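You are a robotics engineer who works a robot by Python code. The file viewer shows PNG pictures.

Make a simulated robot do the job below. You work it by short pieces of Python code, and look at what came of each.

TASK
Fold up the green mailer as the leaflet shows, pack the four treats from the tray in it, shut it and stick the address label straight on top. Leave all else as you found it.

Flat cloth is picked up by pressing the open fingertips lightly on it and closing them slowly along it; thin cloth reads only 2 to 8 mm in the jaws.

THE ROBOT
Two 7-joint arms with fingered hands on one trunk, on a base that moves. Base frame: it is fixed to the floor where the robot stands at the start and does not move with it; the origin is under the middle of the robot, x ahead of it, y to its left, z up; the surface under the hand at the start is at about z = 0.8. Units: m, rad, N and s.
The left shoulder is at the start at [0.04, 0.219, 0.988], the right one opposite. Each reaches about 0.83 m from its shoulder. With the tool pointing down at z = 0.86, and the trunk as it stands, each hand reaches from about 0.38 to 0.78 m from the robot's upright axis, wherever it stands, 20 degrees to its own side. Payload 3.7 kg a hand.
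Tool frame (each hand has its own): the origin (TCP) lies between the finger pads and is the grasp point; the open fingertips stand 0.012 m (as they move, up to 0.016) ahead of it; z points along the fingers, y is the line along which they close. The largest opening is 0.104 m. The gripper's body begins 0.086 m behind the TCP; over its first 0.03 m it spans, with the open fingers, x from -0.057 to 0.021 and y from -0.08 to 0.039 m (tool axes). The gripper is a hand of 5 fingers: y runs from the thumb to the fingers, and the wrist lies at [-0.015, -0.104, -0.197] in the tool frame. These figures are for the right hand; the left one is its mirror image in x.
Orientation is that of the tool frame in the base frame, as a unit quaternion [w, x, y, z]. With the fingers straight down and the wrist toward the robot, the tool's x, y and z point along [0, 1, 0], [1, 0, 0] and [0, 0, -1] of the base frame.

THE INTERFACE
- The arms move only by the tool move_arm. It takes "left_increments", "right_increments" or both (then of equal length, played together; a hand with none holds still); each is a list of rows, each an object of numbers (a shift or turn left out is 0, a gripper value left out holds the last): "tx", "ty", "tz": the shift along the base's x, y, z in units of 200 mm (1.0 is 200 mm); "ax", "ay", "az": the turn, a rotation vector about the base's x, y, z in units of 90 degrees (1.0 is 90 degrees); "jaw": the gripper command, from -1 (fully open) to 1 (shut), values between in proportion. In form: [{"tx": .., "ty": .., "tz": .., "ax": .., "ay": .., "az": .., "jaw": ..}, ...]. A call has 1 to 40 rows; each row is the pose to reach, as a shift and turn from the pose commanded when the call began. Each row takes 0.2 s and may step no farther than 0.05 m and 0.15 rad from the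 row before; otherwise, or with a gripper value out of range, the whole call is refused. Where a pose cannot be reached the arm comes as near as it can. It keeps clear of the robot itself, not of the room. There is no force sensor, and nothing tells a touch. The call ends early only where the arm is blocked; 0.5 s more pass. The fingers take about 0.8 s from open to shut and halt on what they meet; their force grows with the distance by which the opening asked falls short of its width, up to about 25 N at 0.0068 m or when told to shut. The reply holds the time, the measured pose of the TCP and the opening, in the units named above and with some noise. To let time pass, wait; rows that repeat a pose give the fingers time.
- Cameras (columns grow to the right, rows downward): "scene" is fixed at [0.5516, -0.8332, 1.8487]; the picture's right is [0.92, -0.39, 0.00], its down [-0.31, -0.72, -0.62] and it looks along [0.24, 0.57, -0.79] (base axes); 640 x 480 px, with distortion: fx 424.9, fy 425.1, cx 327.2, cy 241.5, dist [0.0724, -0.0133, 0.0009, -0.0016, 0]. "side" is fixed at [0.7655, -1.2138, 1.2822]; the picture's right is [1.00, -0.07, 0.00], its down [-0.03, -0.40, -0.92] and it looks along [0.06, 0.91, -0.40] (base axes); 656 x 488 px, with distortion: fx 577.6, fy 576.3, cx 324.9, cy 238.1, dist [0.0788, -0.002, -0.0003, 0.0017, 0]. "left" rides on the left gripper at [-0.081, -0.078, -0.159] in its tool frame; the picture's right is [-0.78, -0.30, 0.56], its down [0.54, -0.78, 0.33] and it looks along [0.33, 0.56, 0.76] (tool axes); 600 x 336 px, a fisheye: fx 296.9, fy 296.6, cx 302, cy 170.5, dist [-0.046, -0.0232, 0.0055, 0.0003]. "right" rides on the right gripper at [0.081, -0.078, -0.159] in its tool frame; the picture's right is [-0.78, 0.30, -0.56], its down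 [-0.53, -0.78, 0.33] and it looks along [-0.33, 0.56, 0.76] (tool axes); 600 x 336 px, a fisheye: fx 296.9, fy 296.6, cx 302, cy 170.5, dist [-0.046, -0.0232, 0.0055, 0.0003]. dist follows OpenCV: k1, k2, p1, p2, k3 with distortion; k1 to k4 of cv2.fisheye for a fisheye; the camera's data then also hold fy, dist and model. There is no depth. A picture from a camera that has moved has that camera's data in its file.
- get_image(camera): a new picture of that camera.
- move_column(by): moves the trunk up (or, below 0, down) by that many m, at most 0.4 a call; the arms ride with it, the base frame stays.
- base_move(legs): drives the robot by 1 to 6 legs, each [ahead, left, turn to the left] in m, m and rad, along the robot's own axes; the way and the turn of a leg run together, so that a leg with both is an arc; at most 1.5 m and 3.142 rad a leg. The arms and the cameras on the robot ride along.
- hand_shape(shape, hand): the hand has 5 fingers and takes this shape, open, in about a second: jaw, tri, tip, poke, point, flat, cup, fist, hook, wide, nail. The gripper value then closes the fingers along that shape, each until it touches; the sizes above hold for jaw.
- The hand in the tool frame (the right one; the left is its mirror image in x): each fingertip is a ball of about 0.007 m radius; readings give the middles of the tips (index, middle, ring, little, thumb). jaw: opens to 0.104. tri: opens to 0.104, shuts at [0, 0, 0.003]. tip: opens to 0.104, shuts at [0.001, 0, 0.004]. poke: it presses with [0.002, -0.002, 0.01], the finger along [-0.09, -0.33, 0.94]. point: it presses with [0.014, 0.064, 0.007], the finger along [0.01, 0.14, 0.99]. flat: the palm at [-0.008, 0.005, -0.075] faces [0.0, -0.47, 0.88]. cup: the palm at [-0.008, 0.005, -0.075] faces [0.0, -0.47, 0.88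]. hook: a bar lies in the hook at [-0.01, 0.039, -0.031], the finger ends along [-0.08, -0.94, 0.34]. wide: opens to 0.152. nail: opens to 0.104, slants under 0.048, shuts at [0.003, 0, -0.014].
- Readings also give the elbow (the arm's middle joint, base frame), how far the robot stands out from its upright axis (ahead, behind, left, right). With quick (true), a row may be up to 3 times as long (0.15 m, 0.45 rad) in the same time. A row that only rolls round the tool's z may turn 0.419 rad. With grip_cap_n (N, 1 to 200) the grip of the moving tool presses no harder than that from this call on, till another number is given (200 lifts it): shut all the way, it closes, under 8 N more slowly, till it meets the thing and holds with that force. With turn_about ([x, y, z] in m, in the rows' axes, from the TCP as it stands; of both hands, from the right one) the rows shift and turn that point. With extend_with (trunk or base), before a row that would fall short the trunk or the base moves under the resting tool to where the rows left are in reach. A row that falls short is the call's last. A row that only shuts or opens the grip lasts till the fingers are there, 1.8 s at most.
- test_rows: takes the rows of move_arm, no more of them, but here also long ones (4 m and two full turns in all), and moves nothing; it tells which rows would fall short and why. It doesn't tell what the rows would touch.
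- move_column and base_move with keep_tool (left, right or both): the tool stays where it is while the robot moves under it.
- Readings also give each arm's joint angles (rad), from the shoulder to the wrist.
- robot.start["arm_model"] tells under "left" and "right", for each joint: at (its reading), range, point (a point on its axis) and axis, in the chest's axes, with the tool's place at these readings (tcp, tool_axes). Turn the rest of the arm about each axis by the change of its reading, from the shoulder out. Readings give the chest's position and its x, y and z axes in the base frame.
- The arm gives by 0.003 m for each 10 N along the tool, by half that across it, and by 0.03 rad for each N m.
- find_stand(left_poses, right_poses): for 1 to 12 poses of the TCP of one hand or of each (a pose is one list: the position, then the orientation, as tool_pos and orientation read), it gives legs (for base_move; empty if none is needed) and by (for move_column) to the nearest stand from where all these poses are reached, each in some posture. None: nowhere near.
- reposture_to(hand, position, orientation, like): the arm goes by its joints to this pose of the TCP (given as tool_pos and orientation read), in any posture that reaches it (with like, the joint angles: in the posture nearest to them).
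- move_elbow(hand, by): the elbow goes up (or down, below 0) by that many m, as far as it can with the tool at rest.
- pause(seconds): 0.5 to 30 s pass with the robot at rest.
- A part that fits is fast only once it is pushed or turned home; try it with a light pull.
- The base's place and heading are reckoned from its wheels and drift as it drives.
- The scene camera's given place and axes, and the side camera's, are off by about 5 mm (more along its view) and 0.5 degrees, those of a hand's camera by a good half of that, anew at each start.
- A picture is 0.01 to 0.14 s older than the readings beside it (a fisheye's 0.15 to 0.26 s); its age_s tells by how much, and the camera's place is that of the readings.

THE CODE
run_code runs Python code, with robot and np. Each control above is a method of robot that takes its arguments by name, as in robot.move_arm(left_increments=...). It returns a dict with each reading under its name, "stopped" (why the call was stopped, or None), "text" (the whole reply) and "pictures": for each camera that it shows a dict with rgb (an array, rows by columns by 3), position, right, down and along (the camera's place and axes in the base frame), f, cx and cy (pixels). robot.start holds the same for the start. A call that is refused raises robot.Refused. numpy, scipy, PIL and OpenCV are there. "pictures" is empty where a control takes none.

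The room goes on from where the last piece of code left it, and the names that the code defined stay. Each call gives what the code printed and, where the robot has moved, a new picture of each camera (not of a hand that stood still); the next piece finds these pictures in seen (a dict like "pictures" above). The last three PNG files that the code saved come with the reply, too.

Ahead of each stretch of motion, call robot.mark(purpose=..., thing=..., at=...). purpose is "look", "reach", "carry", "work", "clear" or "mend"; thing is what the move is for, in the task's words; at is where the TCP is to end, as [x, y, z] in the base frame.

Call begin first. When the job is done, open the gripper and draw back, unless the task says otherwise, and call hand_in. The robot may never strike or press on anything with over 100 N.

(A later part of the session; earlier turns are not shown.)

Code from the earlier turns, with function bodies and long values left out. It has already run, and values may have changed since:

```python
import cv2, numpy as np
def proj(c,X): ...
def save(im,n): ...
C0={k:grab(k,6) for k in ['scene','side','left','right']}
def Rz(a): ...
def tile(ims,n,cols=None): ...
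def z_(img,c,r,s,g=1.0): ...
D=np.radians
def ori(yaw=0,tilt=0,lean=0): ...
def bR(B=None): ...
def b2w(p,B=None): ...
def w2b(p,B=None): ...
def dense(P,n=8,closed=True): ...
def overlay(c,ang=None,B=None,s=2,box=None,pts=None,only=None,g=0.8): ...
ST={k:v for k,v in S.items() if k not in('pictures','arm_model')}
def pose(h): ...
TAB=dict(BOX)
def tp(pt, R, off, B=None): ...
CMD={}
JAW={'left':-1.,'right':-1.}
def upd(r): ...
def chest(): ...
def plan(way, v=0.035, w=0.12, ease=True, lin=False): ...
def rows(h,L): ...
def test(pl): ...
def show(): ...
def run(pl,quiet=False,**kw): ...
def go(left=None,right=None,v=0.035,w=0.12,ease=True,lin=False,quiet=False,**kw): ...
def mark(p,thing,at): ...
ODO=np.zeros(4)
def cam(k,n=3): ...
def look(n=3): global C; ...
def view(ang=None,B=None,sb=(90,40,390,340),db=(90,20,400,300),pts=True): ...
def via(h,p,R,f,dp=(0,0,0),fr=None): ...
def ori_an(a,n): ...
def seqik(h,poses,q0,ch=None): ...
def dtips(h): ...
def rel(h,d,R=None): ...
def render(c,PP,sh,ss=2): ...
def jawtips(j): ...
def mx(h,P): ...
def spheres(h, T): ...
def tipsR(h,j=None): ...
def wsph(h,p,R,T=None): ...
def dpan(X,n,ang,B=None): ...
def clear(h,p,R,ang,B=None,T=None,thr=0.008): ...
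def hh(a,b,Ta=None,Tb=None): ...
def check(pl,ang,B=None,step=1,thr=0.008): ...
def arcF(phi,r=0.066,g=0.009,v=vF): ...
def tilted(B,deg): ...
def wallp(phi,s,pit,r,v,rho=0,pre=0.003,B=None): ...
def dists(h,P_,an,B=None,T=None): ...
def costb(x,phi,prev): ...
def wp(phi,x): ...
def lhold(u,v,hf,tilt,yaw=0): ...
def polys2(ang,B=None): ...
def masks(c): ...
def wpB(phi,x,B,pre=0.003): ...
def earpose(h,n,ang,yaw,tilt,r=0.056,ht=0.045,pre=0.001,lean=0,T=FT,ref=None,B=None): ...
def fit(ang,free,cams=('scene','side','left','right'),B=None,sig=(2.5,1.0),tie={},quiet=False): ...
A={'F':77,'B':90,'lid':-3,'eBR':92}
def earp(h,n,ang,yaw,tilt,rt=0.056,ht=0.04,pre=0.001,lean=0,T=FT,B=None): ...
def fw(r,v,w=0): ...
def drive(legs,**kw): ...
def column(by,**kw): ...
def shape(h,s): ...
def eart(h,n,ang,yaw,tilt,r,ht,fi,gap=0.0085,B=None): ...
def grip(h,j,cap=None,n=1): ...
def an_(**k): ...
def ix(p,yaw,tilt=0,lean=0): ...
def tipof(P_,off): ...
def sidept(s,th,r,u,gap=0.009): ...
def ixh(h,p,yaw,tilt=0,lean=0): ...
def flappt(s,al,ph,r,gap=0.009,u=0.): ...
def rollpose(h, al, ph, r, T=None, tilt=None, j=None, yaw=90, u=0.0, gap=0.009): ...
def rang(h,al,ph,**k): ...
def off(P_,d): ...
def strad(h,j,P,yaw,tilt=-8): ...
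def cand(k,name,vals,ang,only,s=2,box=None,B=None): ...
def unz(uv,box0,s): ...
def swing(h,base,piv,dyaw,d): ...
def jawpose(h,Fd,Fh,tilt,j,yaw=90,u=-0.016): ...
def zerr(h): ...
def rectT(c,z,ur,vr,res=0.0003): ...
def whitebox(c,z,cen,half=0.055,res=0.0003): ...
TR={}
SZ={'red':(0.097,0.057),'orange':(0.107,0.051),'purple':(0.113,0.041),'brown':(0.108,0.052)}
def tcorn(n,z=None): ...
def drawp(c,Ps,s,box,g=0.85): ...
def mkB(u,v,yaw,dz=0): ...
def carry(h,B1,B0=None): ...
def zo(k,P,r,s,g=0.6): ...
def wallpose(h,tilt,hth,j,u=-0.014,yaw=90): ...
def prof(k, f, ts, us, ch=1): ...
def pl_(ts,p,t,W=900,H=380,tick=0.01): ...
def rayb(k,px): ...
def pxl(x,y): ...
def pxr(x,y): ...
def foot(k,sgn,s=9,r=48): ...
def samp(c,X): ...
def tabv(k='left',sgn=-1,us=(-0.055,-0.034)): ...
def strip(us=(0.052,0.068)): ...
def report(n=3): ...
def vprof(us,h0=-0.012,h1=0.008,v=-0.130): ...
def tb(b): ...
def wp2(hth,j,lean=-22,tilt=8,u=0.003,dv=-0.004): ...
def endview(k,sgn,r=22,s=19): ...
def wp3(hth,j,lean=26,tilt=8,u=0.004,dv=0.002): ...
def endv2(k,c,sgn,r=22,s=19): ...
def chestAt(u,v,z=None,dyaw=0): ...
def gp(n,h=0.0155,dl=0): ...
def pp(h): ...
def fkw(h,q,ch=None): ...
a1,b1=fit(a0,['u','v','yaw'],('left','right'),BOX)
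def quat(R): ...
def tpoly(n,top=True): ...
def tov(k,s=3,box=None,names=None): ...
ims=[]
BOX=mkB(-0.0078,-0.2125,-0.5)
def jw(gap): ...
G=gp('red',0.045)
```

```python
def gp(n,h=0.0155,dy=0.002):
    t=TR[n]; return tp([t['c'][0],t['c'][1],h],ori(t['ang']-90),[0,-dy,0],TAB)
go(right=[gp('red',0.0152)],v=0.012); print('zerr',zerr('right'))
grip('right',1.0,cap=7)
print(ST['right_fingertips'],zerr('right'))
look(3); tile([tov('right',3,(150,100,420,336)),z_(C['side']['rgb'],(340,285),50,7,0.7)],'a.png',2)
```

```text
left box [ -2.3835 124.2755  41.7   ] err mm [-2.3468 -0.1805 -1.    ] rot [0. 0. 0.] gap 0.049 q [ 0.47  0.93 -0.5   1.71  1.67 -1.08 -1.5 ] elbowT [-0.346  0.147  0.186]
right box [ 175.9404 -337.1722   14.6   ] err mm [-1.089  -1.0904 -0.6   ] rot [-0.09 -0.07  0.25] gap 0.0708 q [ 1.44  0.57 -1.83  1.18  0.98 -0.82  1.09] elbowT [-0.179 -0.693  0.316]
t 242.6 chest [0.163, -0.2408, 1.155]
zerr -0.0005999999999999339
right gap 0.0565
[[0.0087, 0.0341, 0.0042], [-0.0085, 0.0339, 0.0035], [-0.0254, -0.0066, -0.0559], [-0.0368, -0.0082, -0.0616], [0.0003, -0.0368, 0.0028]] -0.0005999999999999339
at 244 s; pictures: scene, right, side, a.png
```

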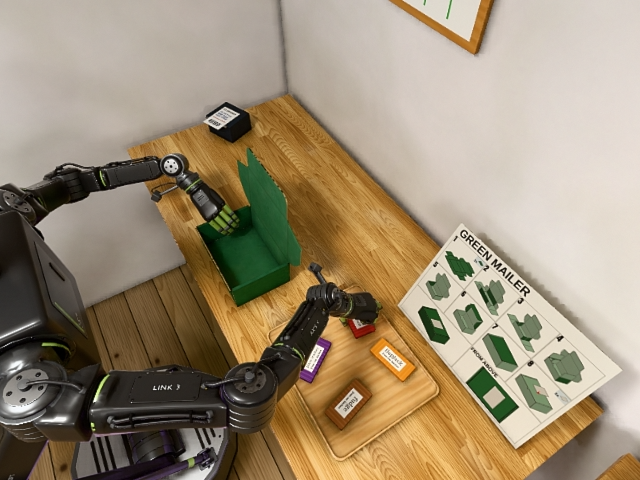

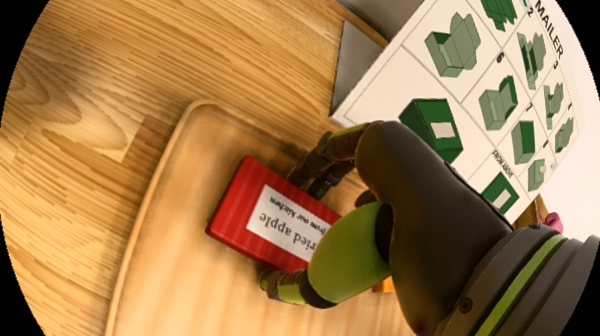

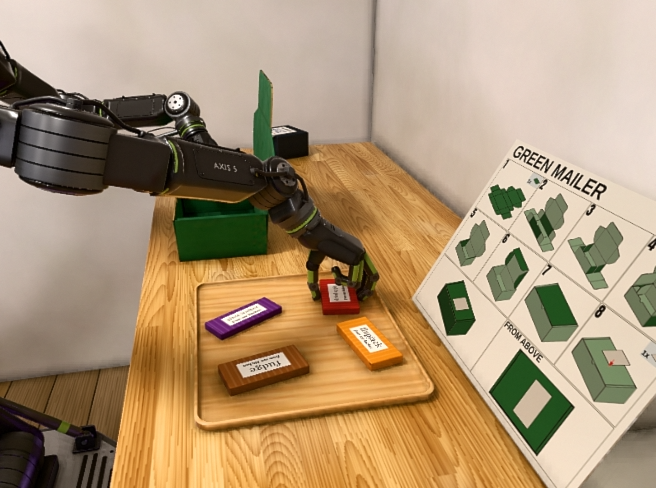

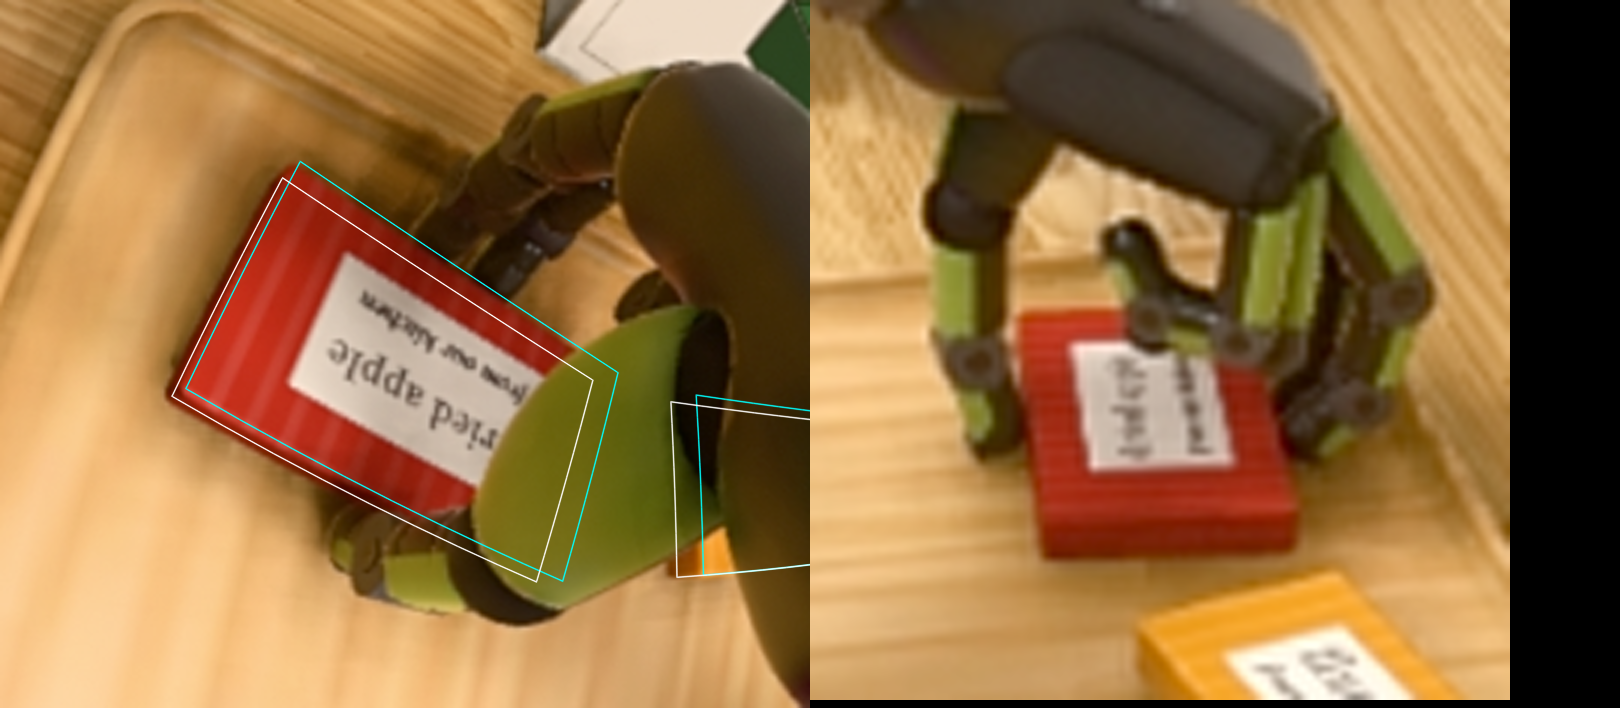

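```python
def pp(h,u=0.002,v=0.0): return tp([u,v,h],ori(0),[0,-0.001,0],BOX)
def Tp(u,v,h,yaw): return tp([u,v,h],ori(yaw),[0,0,0],TAB)
def carry_way(n,hend):
    t=TR[n]; y=t['ang']-90; c=t['c']; d=np.array([0.0,-0.42])-c
    return [Tp(c[0]+0.02*d[0],c[1]+0.02*d[1],0.04,y),Tp(*(c+d*[0.62,0.35]),0.105,y*0.65),Tp(-0.008,-0.42,0.128,y*0.25),pp(0.128,-0.004,-0.085),pp(0.095,0.001,-0.008),pp(0.055),pp(hend+0.008)]
def chk(pl,thr=0.02):
    for i,(p,R,j) in enumerate(pl['right']):
        o=clear('right',p,R,A,BOX,None,thr); s=hh(CMD['left'],(p,R))
        if o or int(s.split()[-1])<50: print(i,w2b(p).round(3),o,s)
pl=plan({'right':carry_way('red',0.014)},v=0.035); pl['right']+=[pp(0.017)+(1.0,),pp(0.0142)+(1.0,)]
print(len(pl['right']),test(pl)['text'][:60]); chk(pl)
```

```text
TEST 19 rows: every row is in reach
right fingertips at the last pose, as now bent (base frame): [[0.659, -0.051, 0.811], [0.661, -0.069, 0.811], [0.623, -0.09, 0.87], [0.623, -0.103, 0.877], [0.59, -0.07, 0.812]]
19 every row is in reach
right fingertips at the last pose, as 
1 [ 0.158 -0.328  0.059] ['wR-cam 19'] f2/cam 316
14 [ 0.003 -0.002  0.073] ['lid-f1 19'] f1/th 64
15 [ 0.003 -0.     0.037] ['B-f1 16', 'lid-f1 18'] f1/th 55
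16 [ 0.003 -0.     0.022] ['base-f0 9', 'B-f1 16', 'table-f0 12'] f1/palm 52
17 [ 0.003 -0.     0.017] ['base-f0 4', 'B-f1 16', 'table-f0 7'] f1/palm 51
18 [ 0.003 -0.     0.014] ['base-f0 1', 'B-f1 16', 'table-f0 4'] palm/cam 49
at 244 s; pictures: scene, side
```

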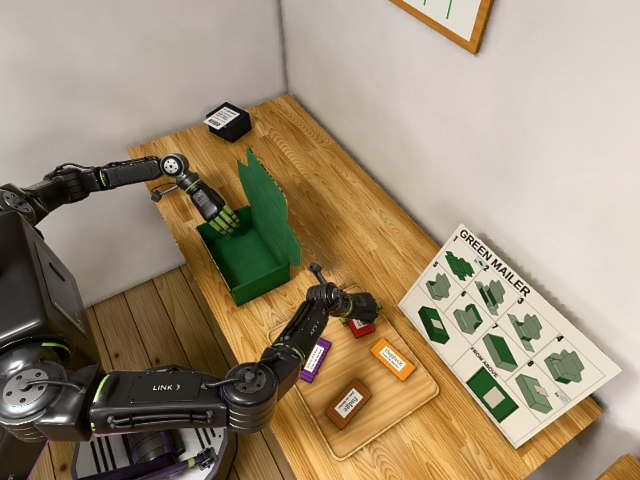

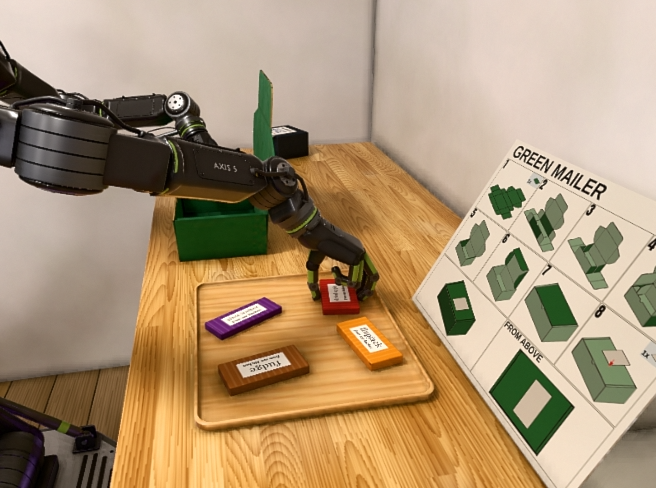

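```python
def pp(h,u=-0.002,v=0.0): return tp([u,v,h],ori(0),[0,-0.001,0],BOX)
mark('carry','red treat into the mailer',pp(0.014)[0])
W=carry_way('red',0.014)
go(right=[W[0]],v=0.012,quiet=True); g=ST['right_finger_gap']; print(g)
assert abs(g-0.0565)<0.003
pl=plan({'right':W[1:]},v=0.035); pl['right']+=[pp(0.017)+(1.0,),pp(0.0142)+(1.0,)]
run(pl); print(zerr('right'))
look(3); tile([z_(C['right']['rgb'],(280,180),150,3,0.6),z_(C['scene']['rgb'],(245,255),60,7,0.6)],'a.png',2)
```

```text
0.0535
Traceback (most recent call last):
  File "code158", line 5, in <module>
    assert abs(g-0.0565)<0.003
           ^^^^^^^^^^^^^^^^^^^
AssertionError
at 245 s; pictures: scene, right, side
```

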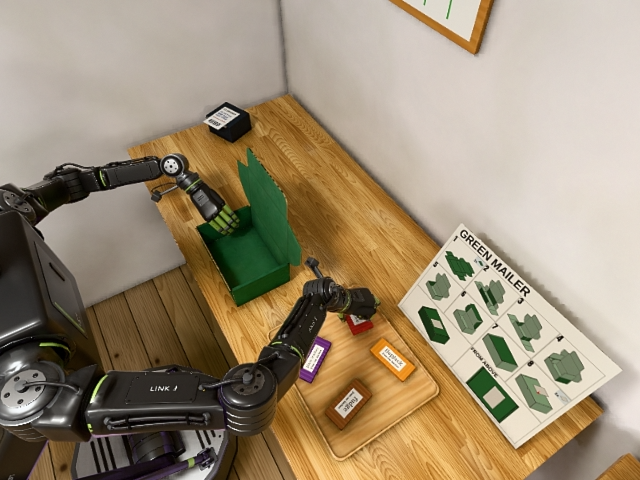

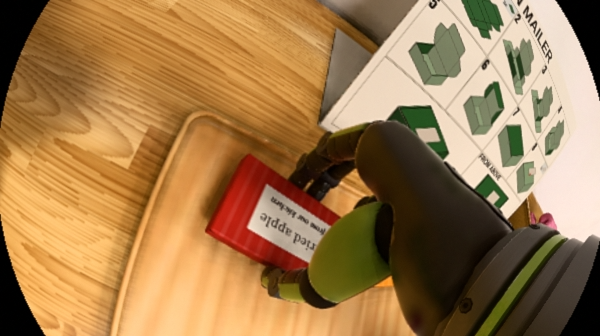

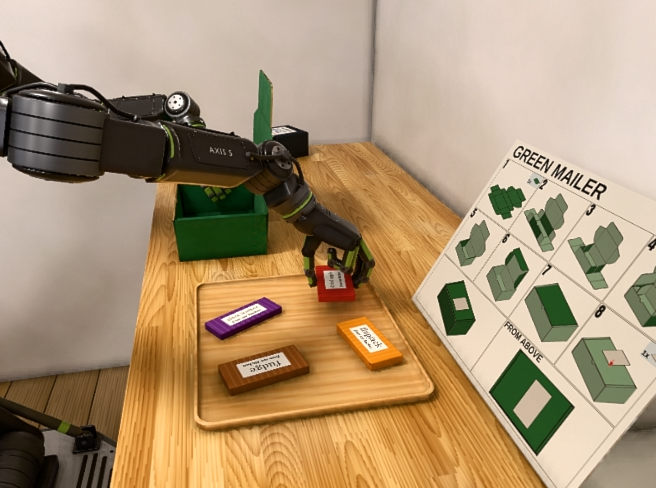

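```python
pl=plan({'right':W[1:]},v=0.035); pl['right']+=[pp(0.017)+(1.0,),pp(0.0142)+(1.0,)]
run(pl); print(zerr('right'))
look(3); tile([z_(C['right']['rgb'],(280,180),150,3,0.6),z_(C['scene']['rgb'],(245,255),60,7,0.6)],'a.png',2)
```

```text
left box [ -1.2834 124.9311  42.9   ] err mm [-1.2467  0.4751  0.2   ] rot [0. 0. 0.] gap 0.049 q [ 0.48  0.93 -0.51  1.71  1.67 -1.08 -1.5 ] elbowT [-0.346  0.146  0.184]
right box [-2.5448 -0.3754 13.7   ] err mm [-1.5448 -0.3754 -0.5   ] rot [-0.24  0.1  -0.  ] gap 0.0529 q [ 1.35 -0.02 -1.78  1.47  0.71 -1.38  1.69] elbowT [-0.145 -0.51   0.282]
t 248.6 chest [0.1623, -0.2383, 1.1554]
-0.0004999999999999449
at 249 s; pictures: scene, right, side, a.png
```

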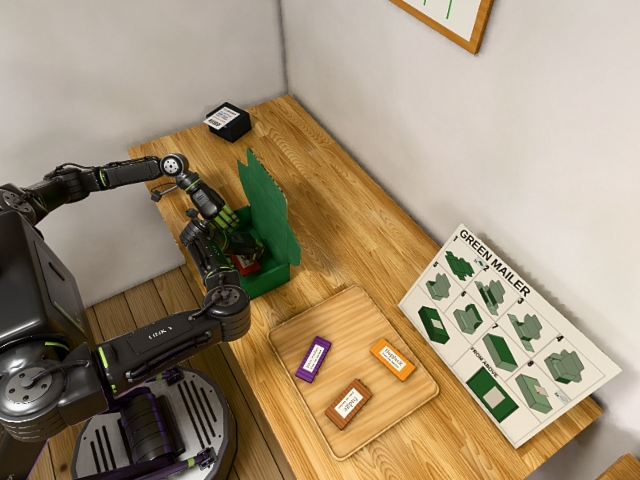

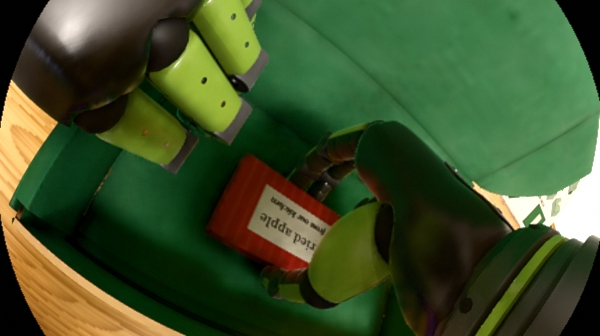

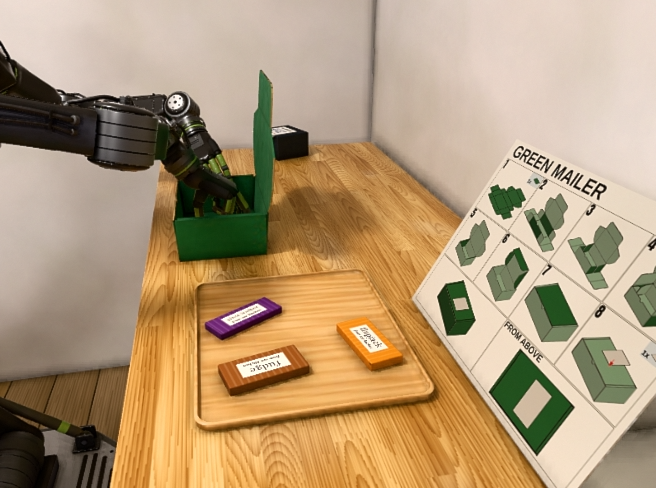

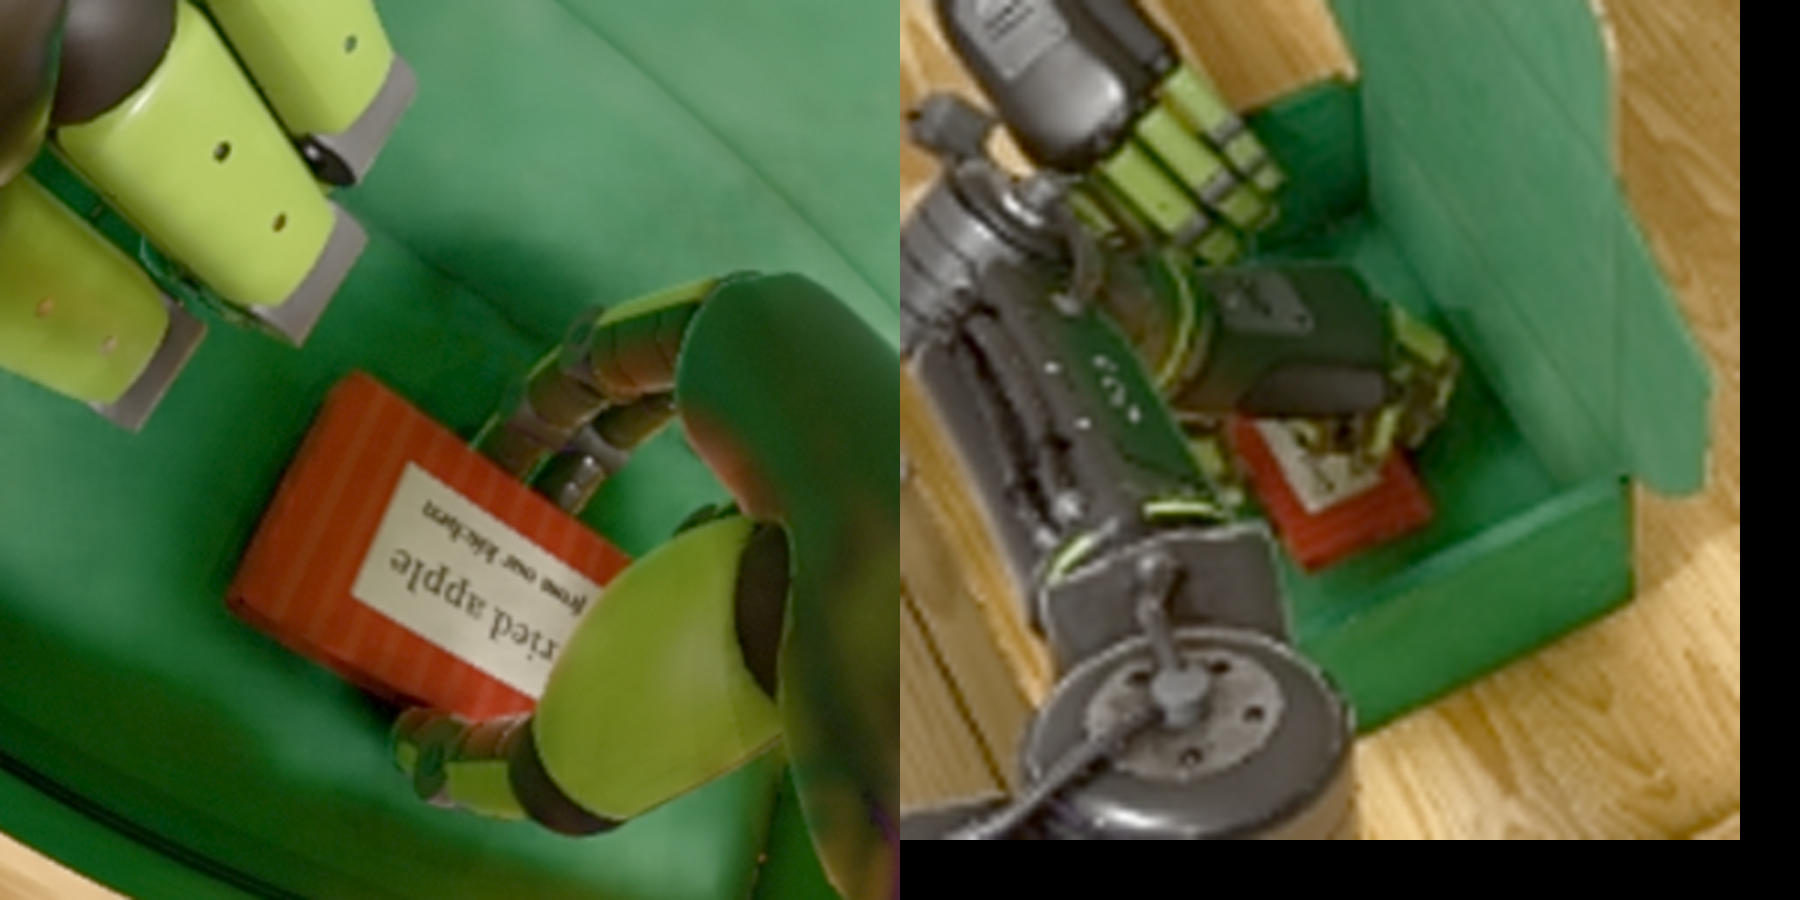

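```python
im0=z_(C['right']['rgb'],(100,180),50,8,0.5)
def back_way(n,gap0):
    t=TR[n]; y=t['ang']-90; c=t['c']; d=np.array([0.0,-0.42])-c; j0=jw(gap0); j1=jw(SZ[n][1]+0.014)
    return [pp(0.055)+(j0,),pp(0.10,-0.004,-0.012)+(j0,),pp(0.122,-0.006,-0.09)+(j0,),Tp(-0.012,-0.42,0.12,y*0.3)+(j0,),Tp(*(c+d*[0.6,0.3]),0.085,y*0.8)+(j1,),gp(n,0.042)+(j1,)]
mark('clear','red treat in the mailer',pp(0.055)[0])
grip('right',jw(0.068))
look(3); im1=z_(C['right']['rgb'],(260,220),80,5,0.6)
pl=plan({'right':back_way('brown',0.068)},v=0.04,w=0.125); print(len(pl['right']),test(pl)['text'][:60]); chk(pl,0.012)
mark('reach','brown treat on the tray',gp('brown')[0])
run(pl)
look(3); tile([im0,im1,tov('right',3,(150,100,420,336)),z_(C['scene']['rgb'],(245,255),60,7,0.6)],'a.png',2)
```

```text
right gap 0.0679
TEST 17 rows: every row is in reach
right fingertips at the last pose, as now bent (base frame): [[0.75, -0.602, 0.839], [0.734, -0.608, 0.839], [0.701, -0.571, 0.9], [0.69, -0.573, 0.906], [0.711, -0.528, 0.84]]
17 every row is in reach
right fingertips at the last pose, as 
left box [ -2.1853 124.2481  43.1   ] err mm [-2.1487 -0.2079  0.4   ] rot [-0.09  0.   -0.14] gap 0.049 q [ 0.47  0.92 -0.5   1.71  1.67 -1.08 -1.5 ] elbowT [-0.346  0.146  0.184]
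right box [  35.1848 -512.7605   40.7   ] err mm [ 1.6271 -1.6057 -1.3   ] rot [0.22 0.24 0.17] gap 0.0663 q [ 1.38  0.94 -1.67  1.58  0.87 -1.61  2.05] elbowT [-0.252 -0.786  0.314]
t 254.5 chest [0.1633, -0.2413, 1.1555]
at 255 s; pictures: scene, right, side, a.png
```

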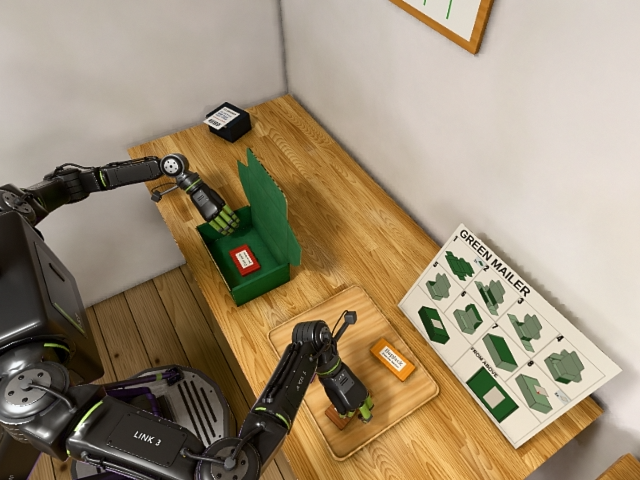

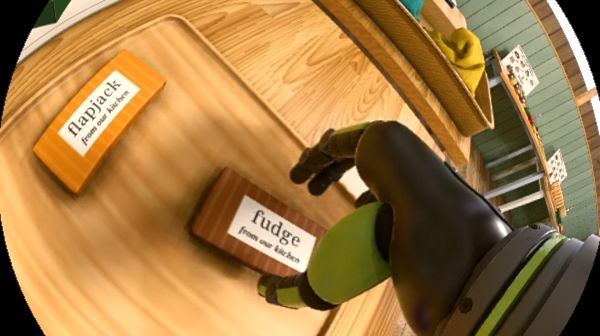

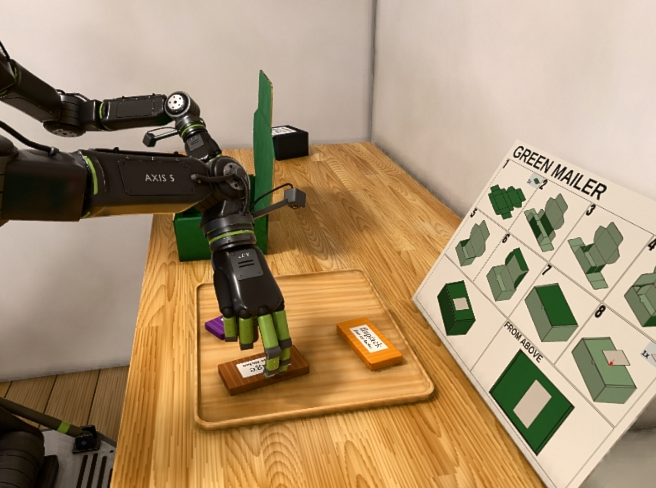

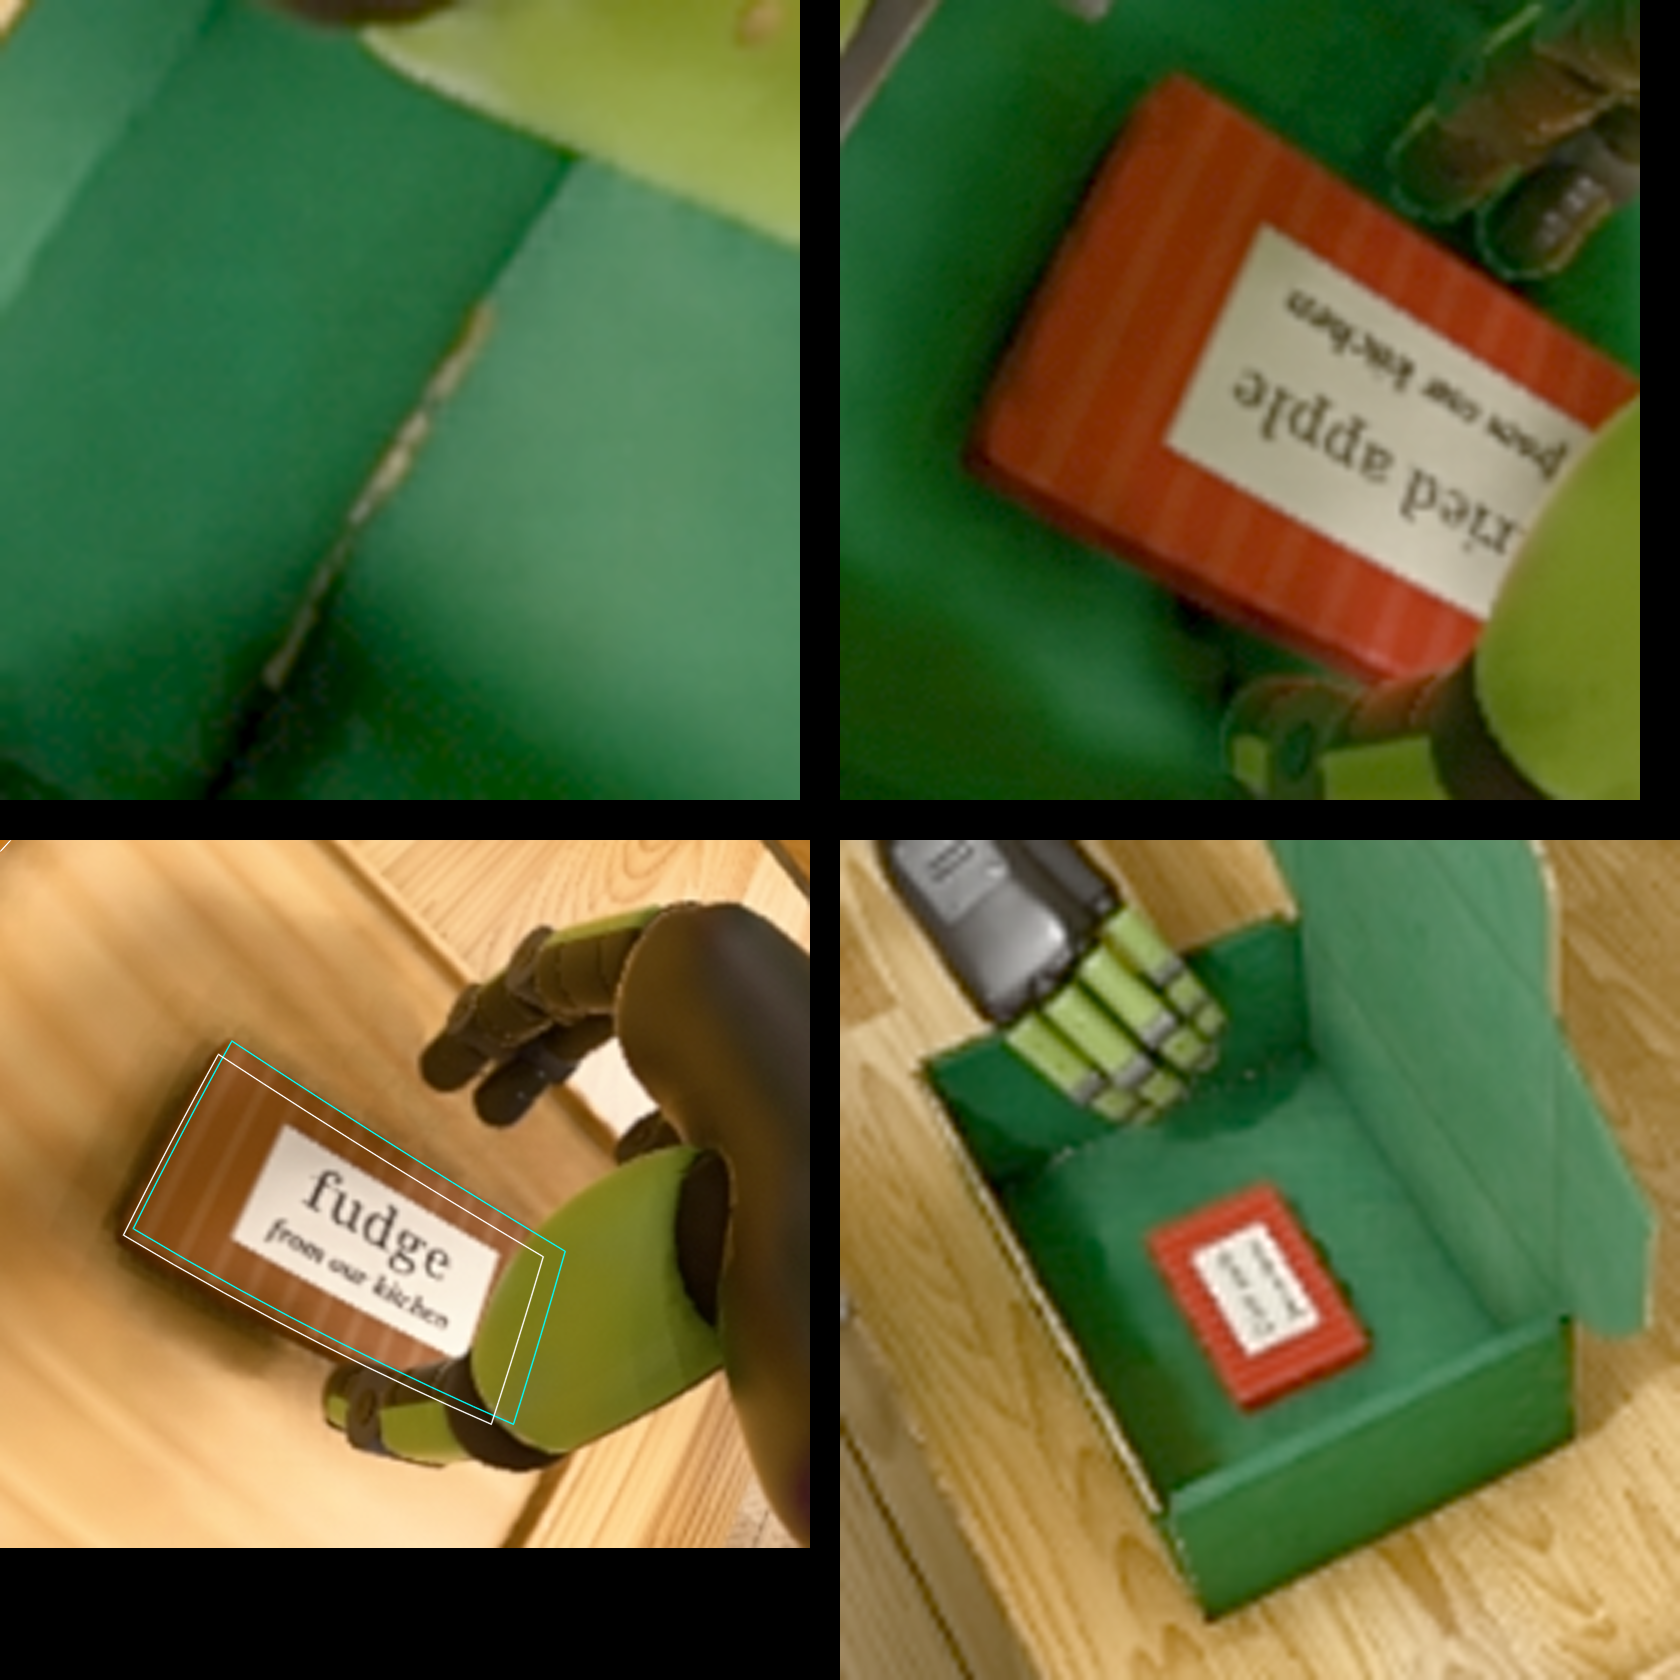

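```python
c=C0['side']; ims=[]
for n in TR:
    P_=tpoly(n,True)-bR(TAB)@np.array([0.0003,0.0017,0])
    # edge nearest to the side camera
    mids=(P_+np.roll(P_,-1,0))/2; i=np.argmin(w2b(mids,TAB)[:,1]); a_,b_=P_[i],P_[(i+1)%4]
    hs=np.arange(0.794,0.824,0.0005); X=np.array([[np.r_[(a_+(b_-a_)*t)[:2],h] for t in np.linspace(0.25,0.75,15)] for h in hs])
    S=samp(c,X).mean(1); g=np.linalg.norm(np.gradient(S,axis=0),axis=1)
    pk=[k for k in range(1,len(g)-1) if g[k]>g[k-1] and g[k]>=g[k+1] and g[k]>3]
    print(n,[(round(hs[k],4),round(g[k],1)) for k in pk])
    uv=proj(c,(a_+b_)/2); ims.append(z_(c['rgb'],uv,30,12,0.7))
tile(ims,'a.png',2)
```

```text
red [(np.float64(0.8035), np.float64(24.8)), (np.float64(0.815), np.float64(14.7)), (np.float64(0.8195), np.float64(5.3)), (np.float64(0.8215), np.float64(4.8))]
orange [(np.float64(0.797), np.float64(16.9)), (np.float64(0.803), np.float64(4.7)), (np.float64(0.8135), np.float64(19.7)), (np.float64(0.8205), np.float64(3.5)), (np.float64(0.823), np.float64(3.5))]
purple [(np.float64(0.798), np.float64(4.3)), (np.float64(0.805), np.float64(19.5)), (np.float64(0.8155), np.float64(12.0)), (np.float64(0.82), np.float64(4.0)), (np.float64(0.823), np.float64(4.0))]
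brown [(np.float64(0.7985), np.float64(19.5)), (np.float64(0.8025), np.float64(11.7)), (np.float64(0.815), np.float64(17.8))]
at 255 s; pictures: a.png
```

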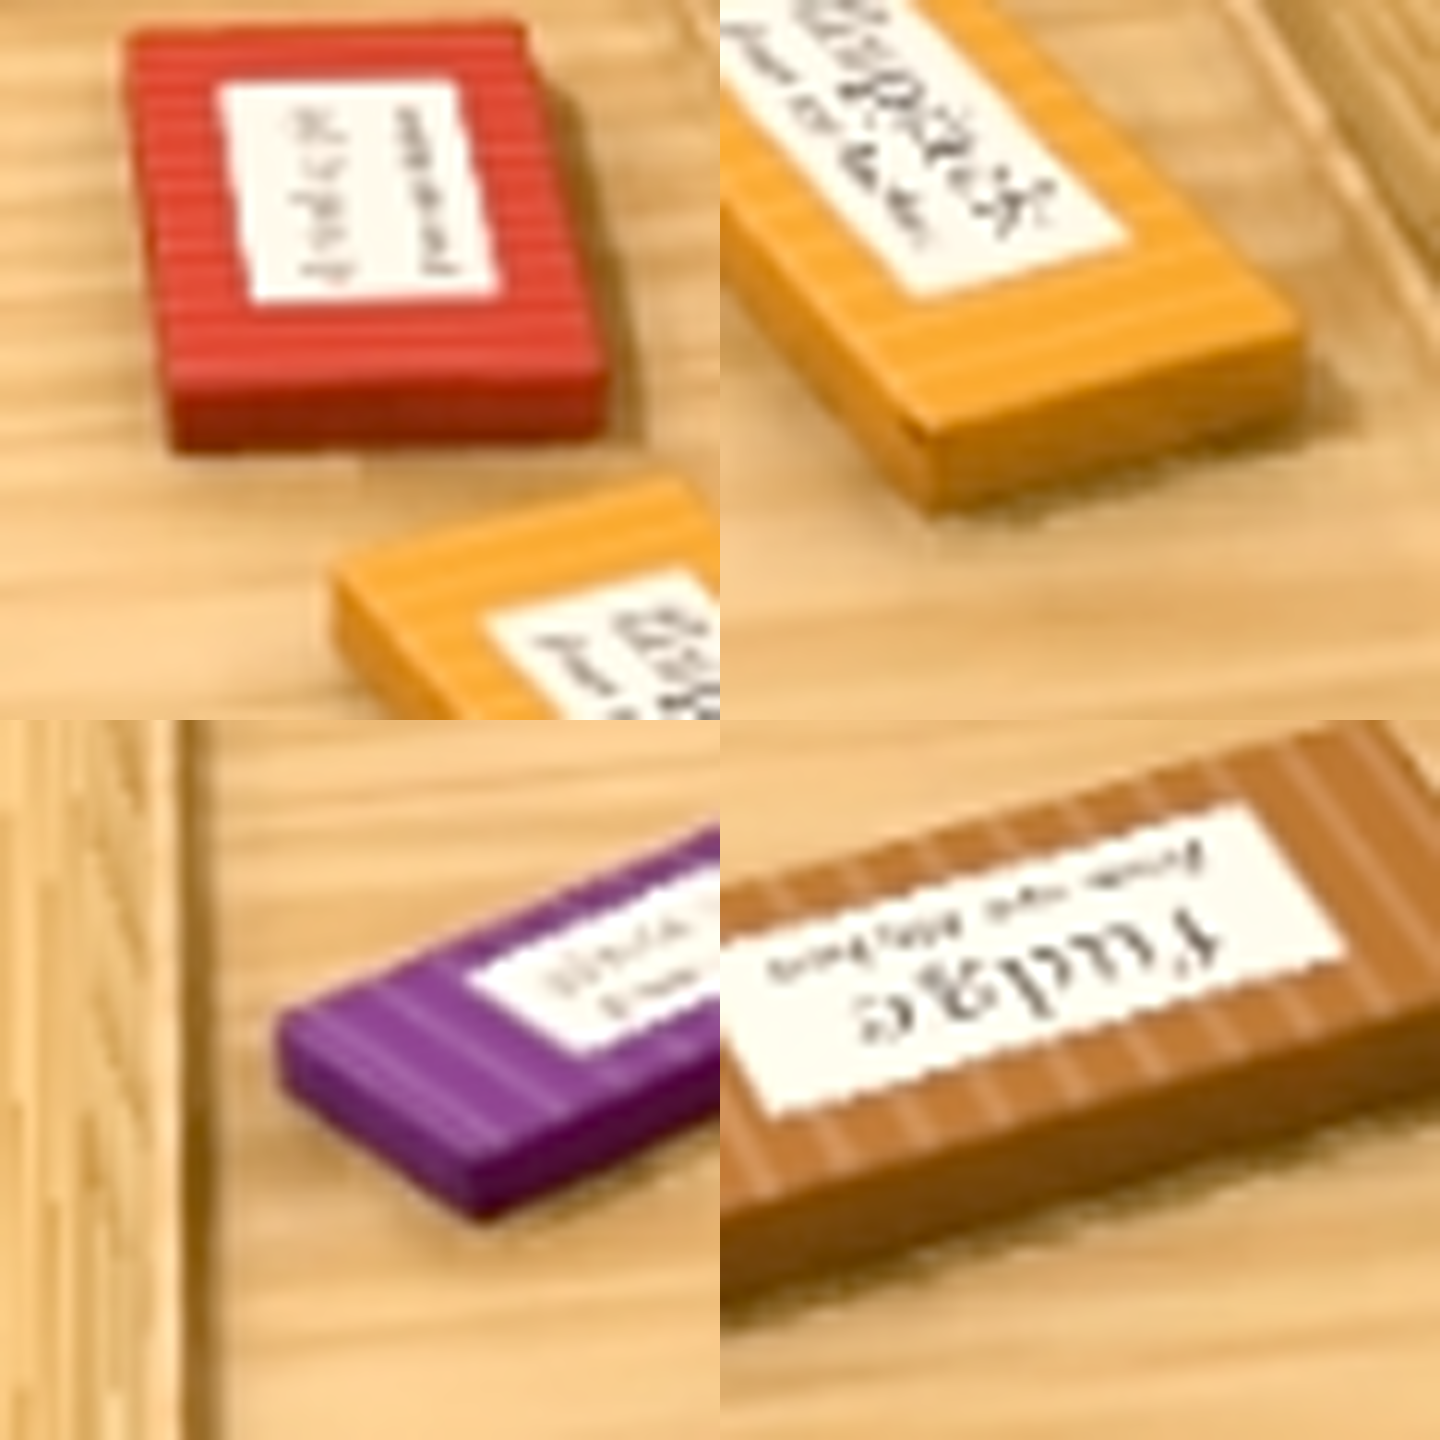

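```python
TH={'red':0.012,'brown':0.013,'orange':0.012,'purple':0.011}
def take(n,dy,gap=None):
    j=JAW['right']; G=gp(n,0.0155,dy)
    go(right=[gp(n,0.032,dy),G],v=0.012,quiet=True); z=zerr('right')
    grip('right',1.0,cap=7); hg=w2b(pose('right')[0],TAB)[2]; print('zerr',round(z,4),'h',hg,ST['right_fingertips'])
    return hg-0.0025
def put(n,hplace):
    mark('carry',n+' treat into the mailer',pp(hplace)[0])
    W=carry_way(n,hplace); W=[w for w in W[:-2]]+([pp(0.06)] if hplace<0.04 else [])+[pp(hplace+0.008)]
    W[0]=rel('right',(0,0,0.022))
    pl=plan({'right':W},v=0.035,w=0.12); pl['right']+=[pp(hplace+0.003)+(1.0,),pp(hplace)+(1.0,)]
    r=test(pl); assert 'every row' in r['text']; chk(pl,0.012)
    run(pl); print('zerr',zerr('right'))
o=take('brown',-0.002); g=ST['right_finger_gap']
look(2); im0=z_(C['right']['rgb'],(270,220),90,4,0.7)
assert 0.045<g<0.058
put('brown',0.0135+o+0.001)
look(3); tile([im0,z_(C['right']['rgb'],(270,220),90,4,0.6),z_(C['scene']['rgb'],(245,255),45,8,0.6)],'a.png',2)
```

```text
right gap 0.0545
zerr 0.0014 h 0.016900000000000026 [[0.0075, 0.036, 0.0043], [-0.0094, 0.0332, 0.0037], [-0.0244, -0.0072, -0.0548], [-0.036, -0.0079, -0.0611], [0.0003, -0.0344, 0.0036]]
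TEST 21 rows: every row is in reach
right fingertips at the last pose, as now bent (base frame): [[0.657, -0.052, 0.826], [0.657, -0.07, 0.826], [0.619, -0.091, 0.885], [0.619, -0.102, 0.892], [0.589, -0.07, 0.827]]
left box [ -1.43   126.0618  42.6   ] err mm [-1.3933  1.6058 -0.1   ] rot [-0.06 -0.01 -0.25] gap 0.049 q [ 0.48  0.92 -0.5   1.71  1.67 -1.08 -1.49] elbowT [-0.349  0.144  0.18 ]
right box [-2.6406 -1.0688 28.8   ] err mm [-1.6406 -1.0688 -0.1   ] rot [ 0.01  0.16 -0.  ] gap 0.0504 q [ 1.37 -0.01 -1.75  1.5   0.72 -1.41  1.68] elbowT [-0.146 -0.519  0.287]
t 261.8 chest [0.162, -0.2386, 1.1553]
zerr -9.999999999998899e-05
at 262 s; pictures: scene, right, side, a.png
```

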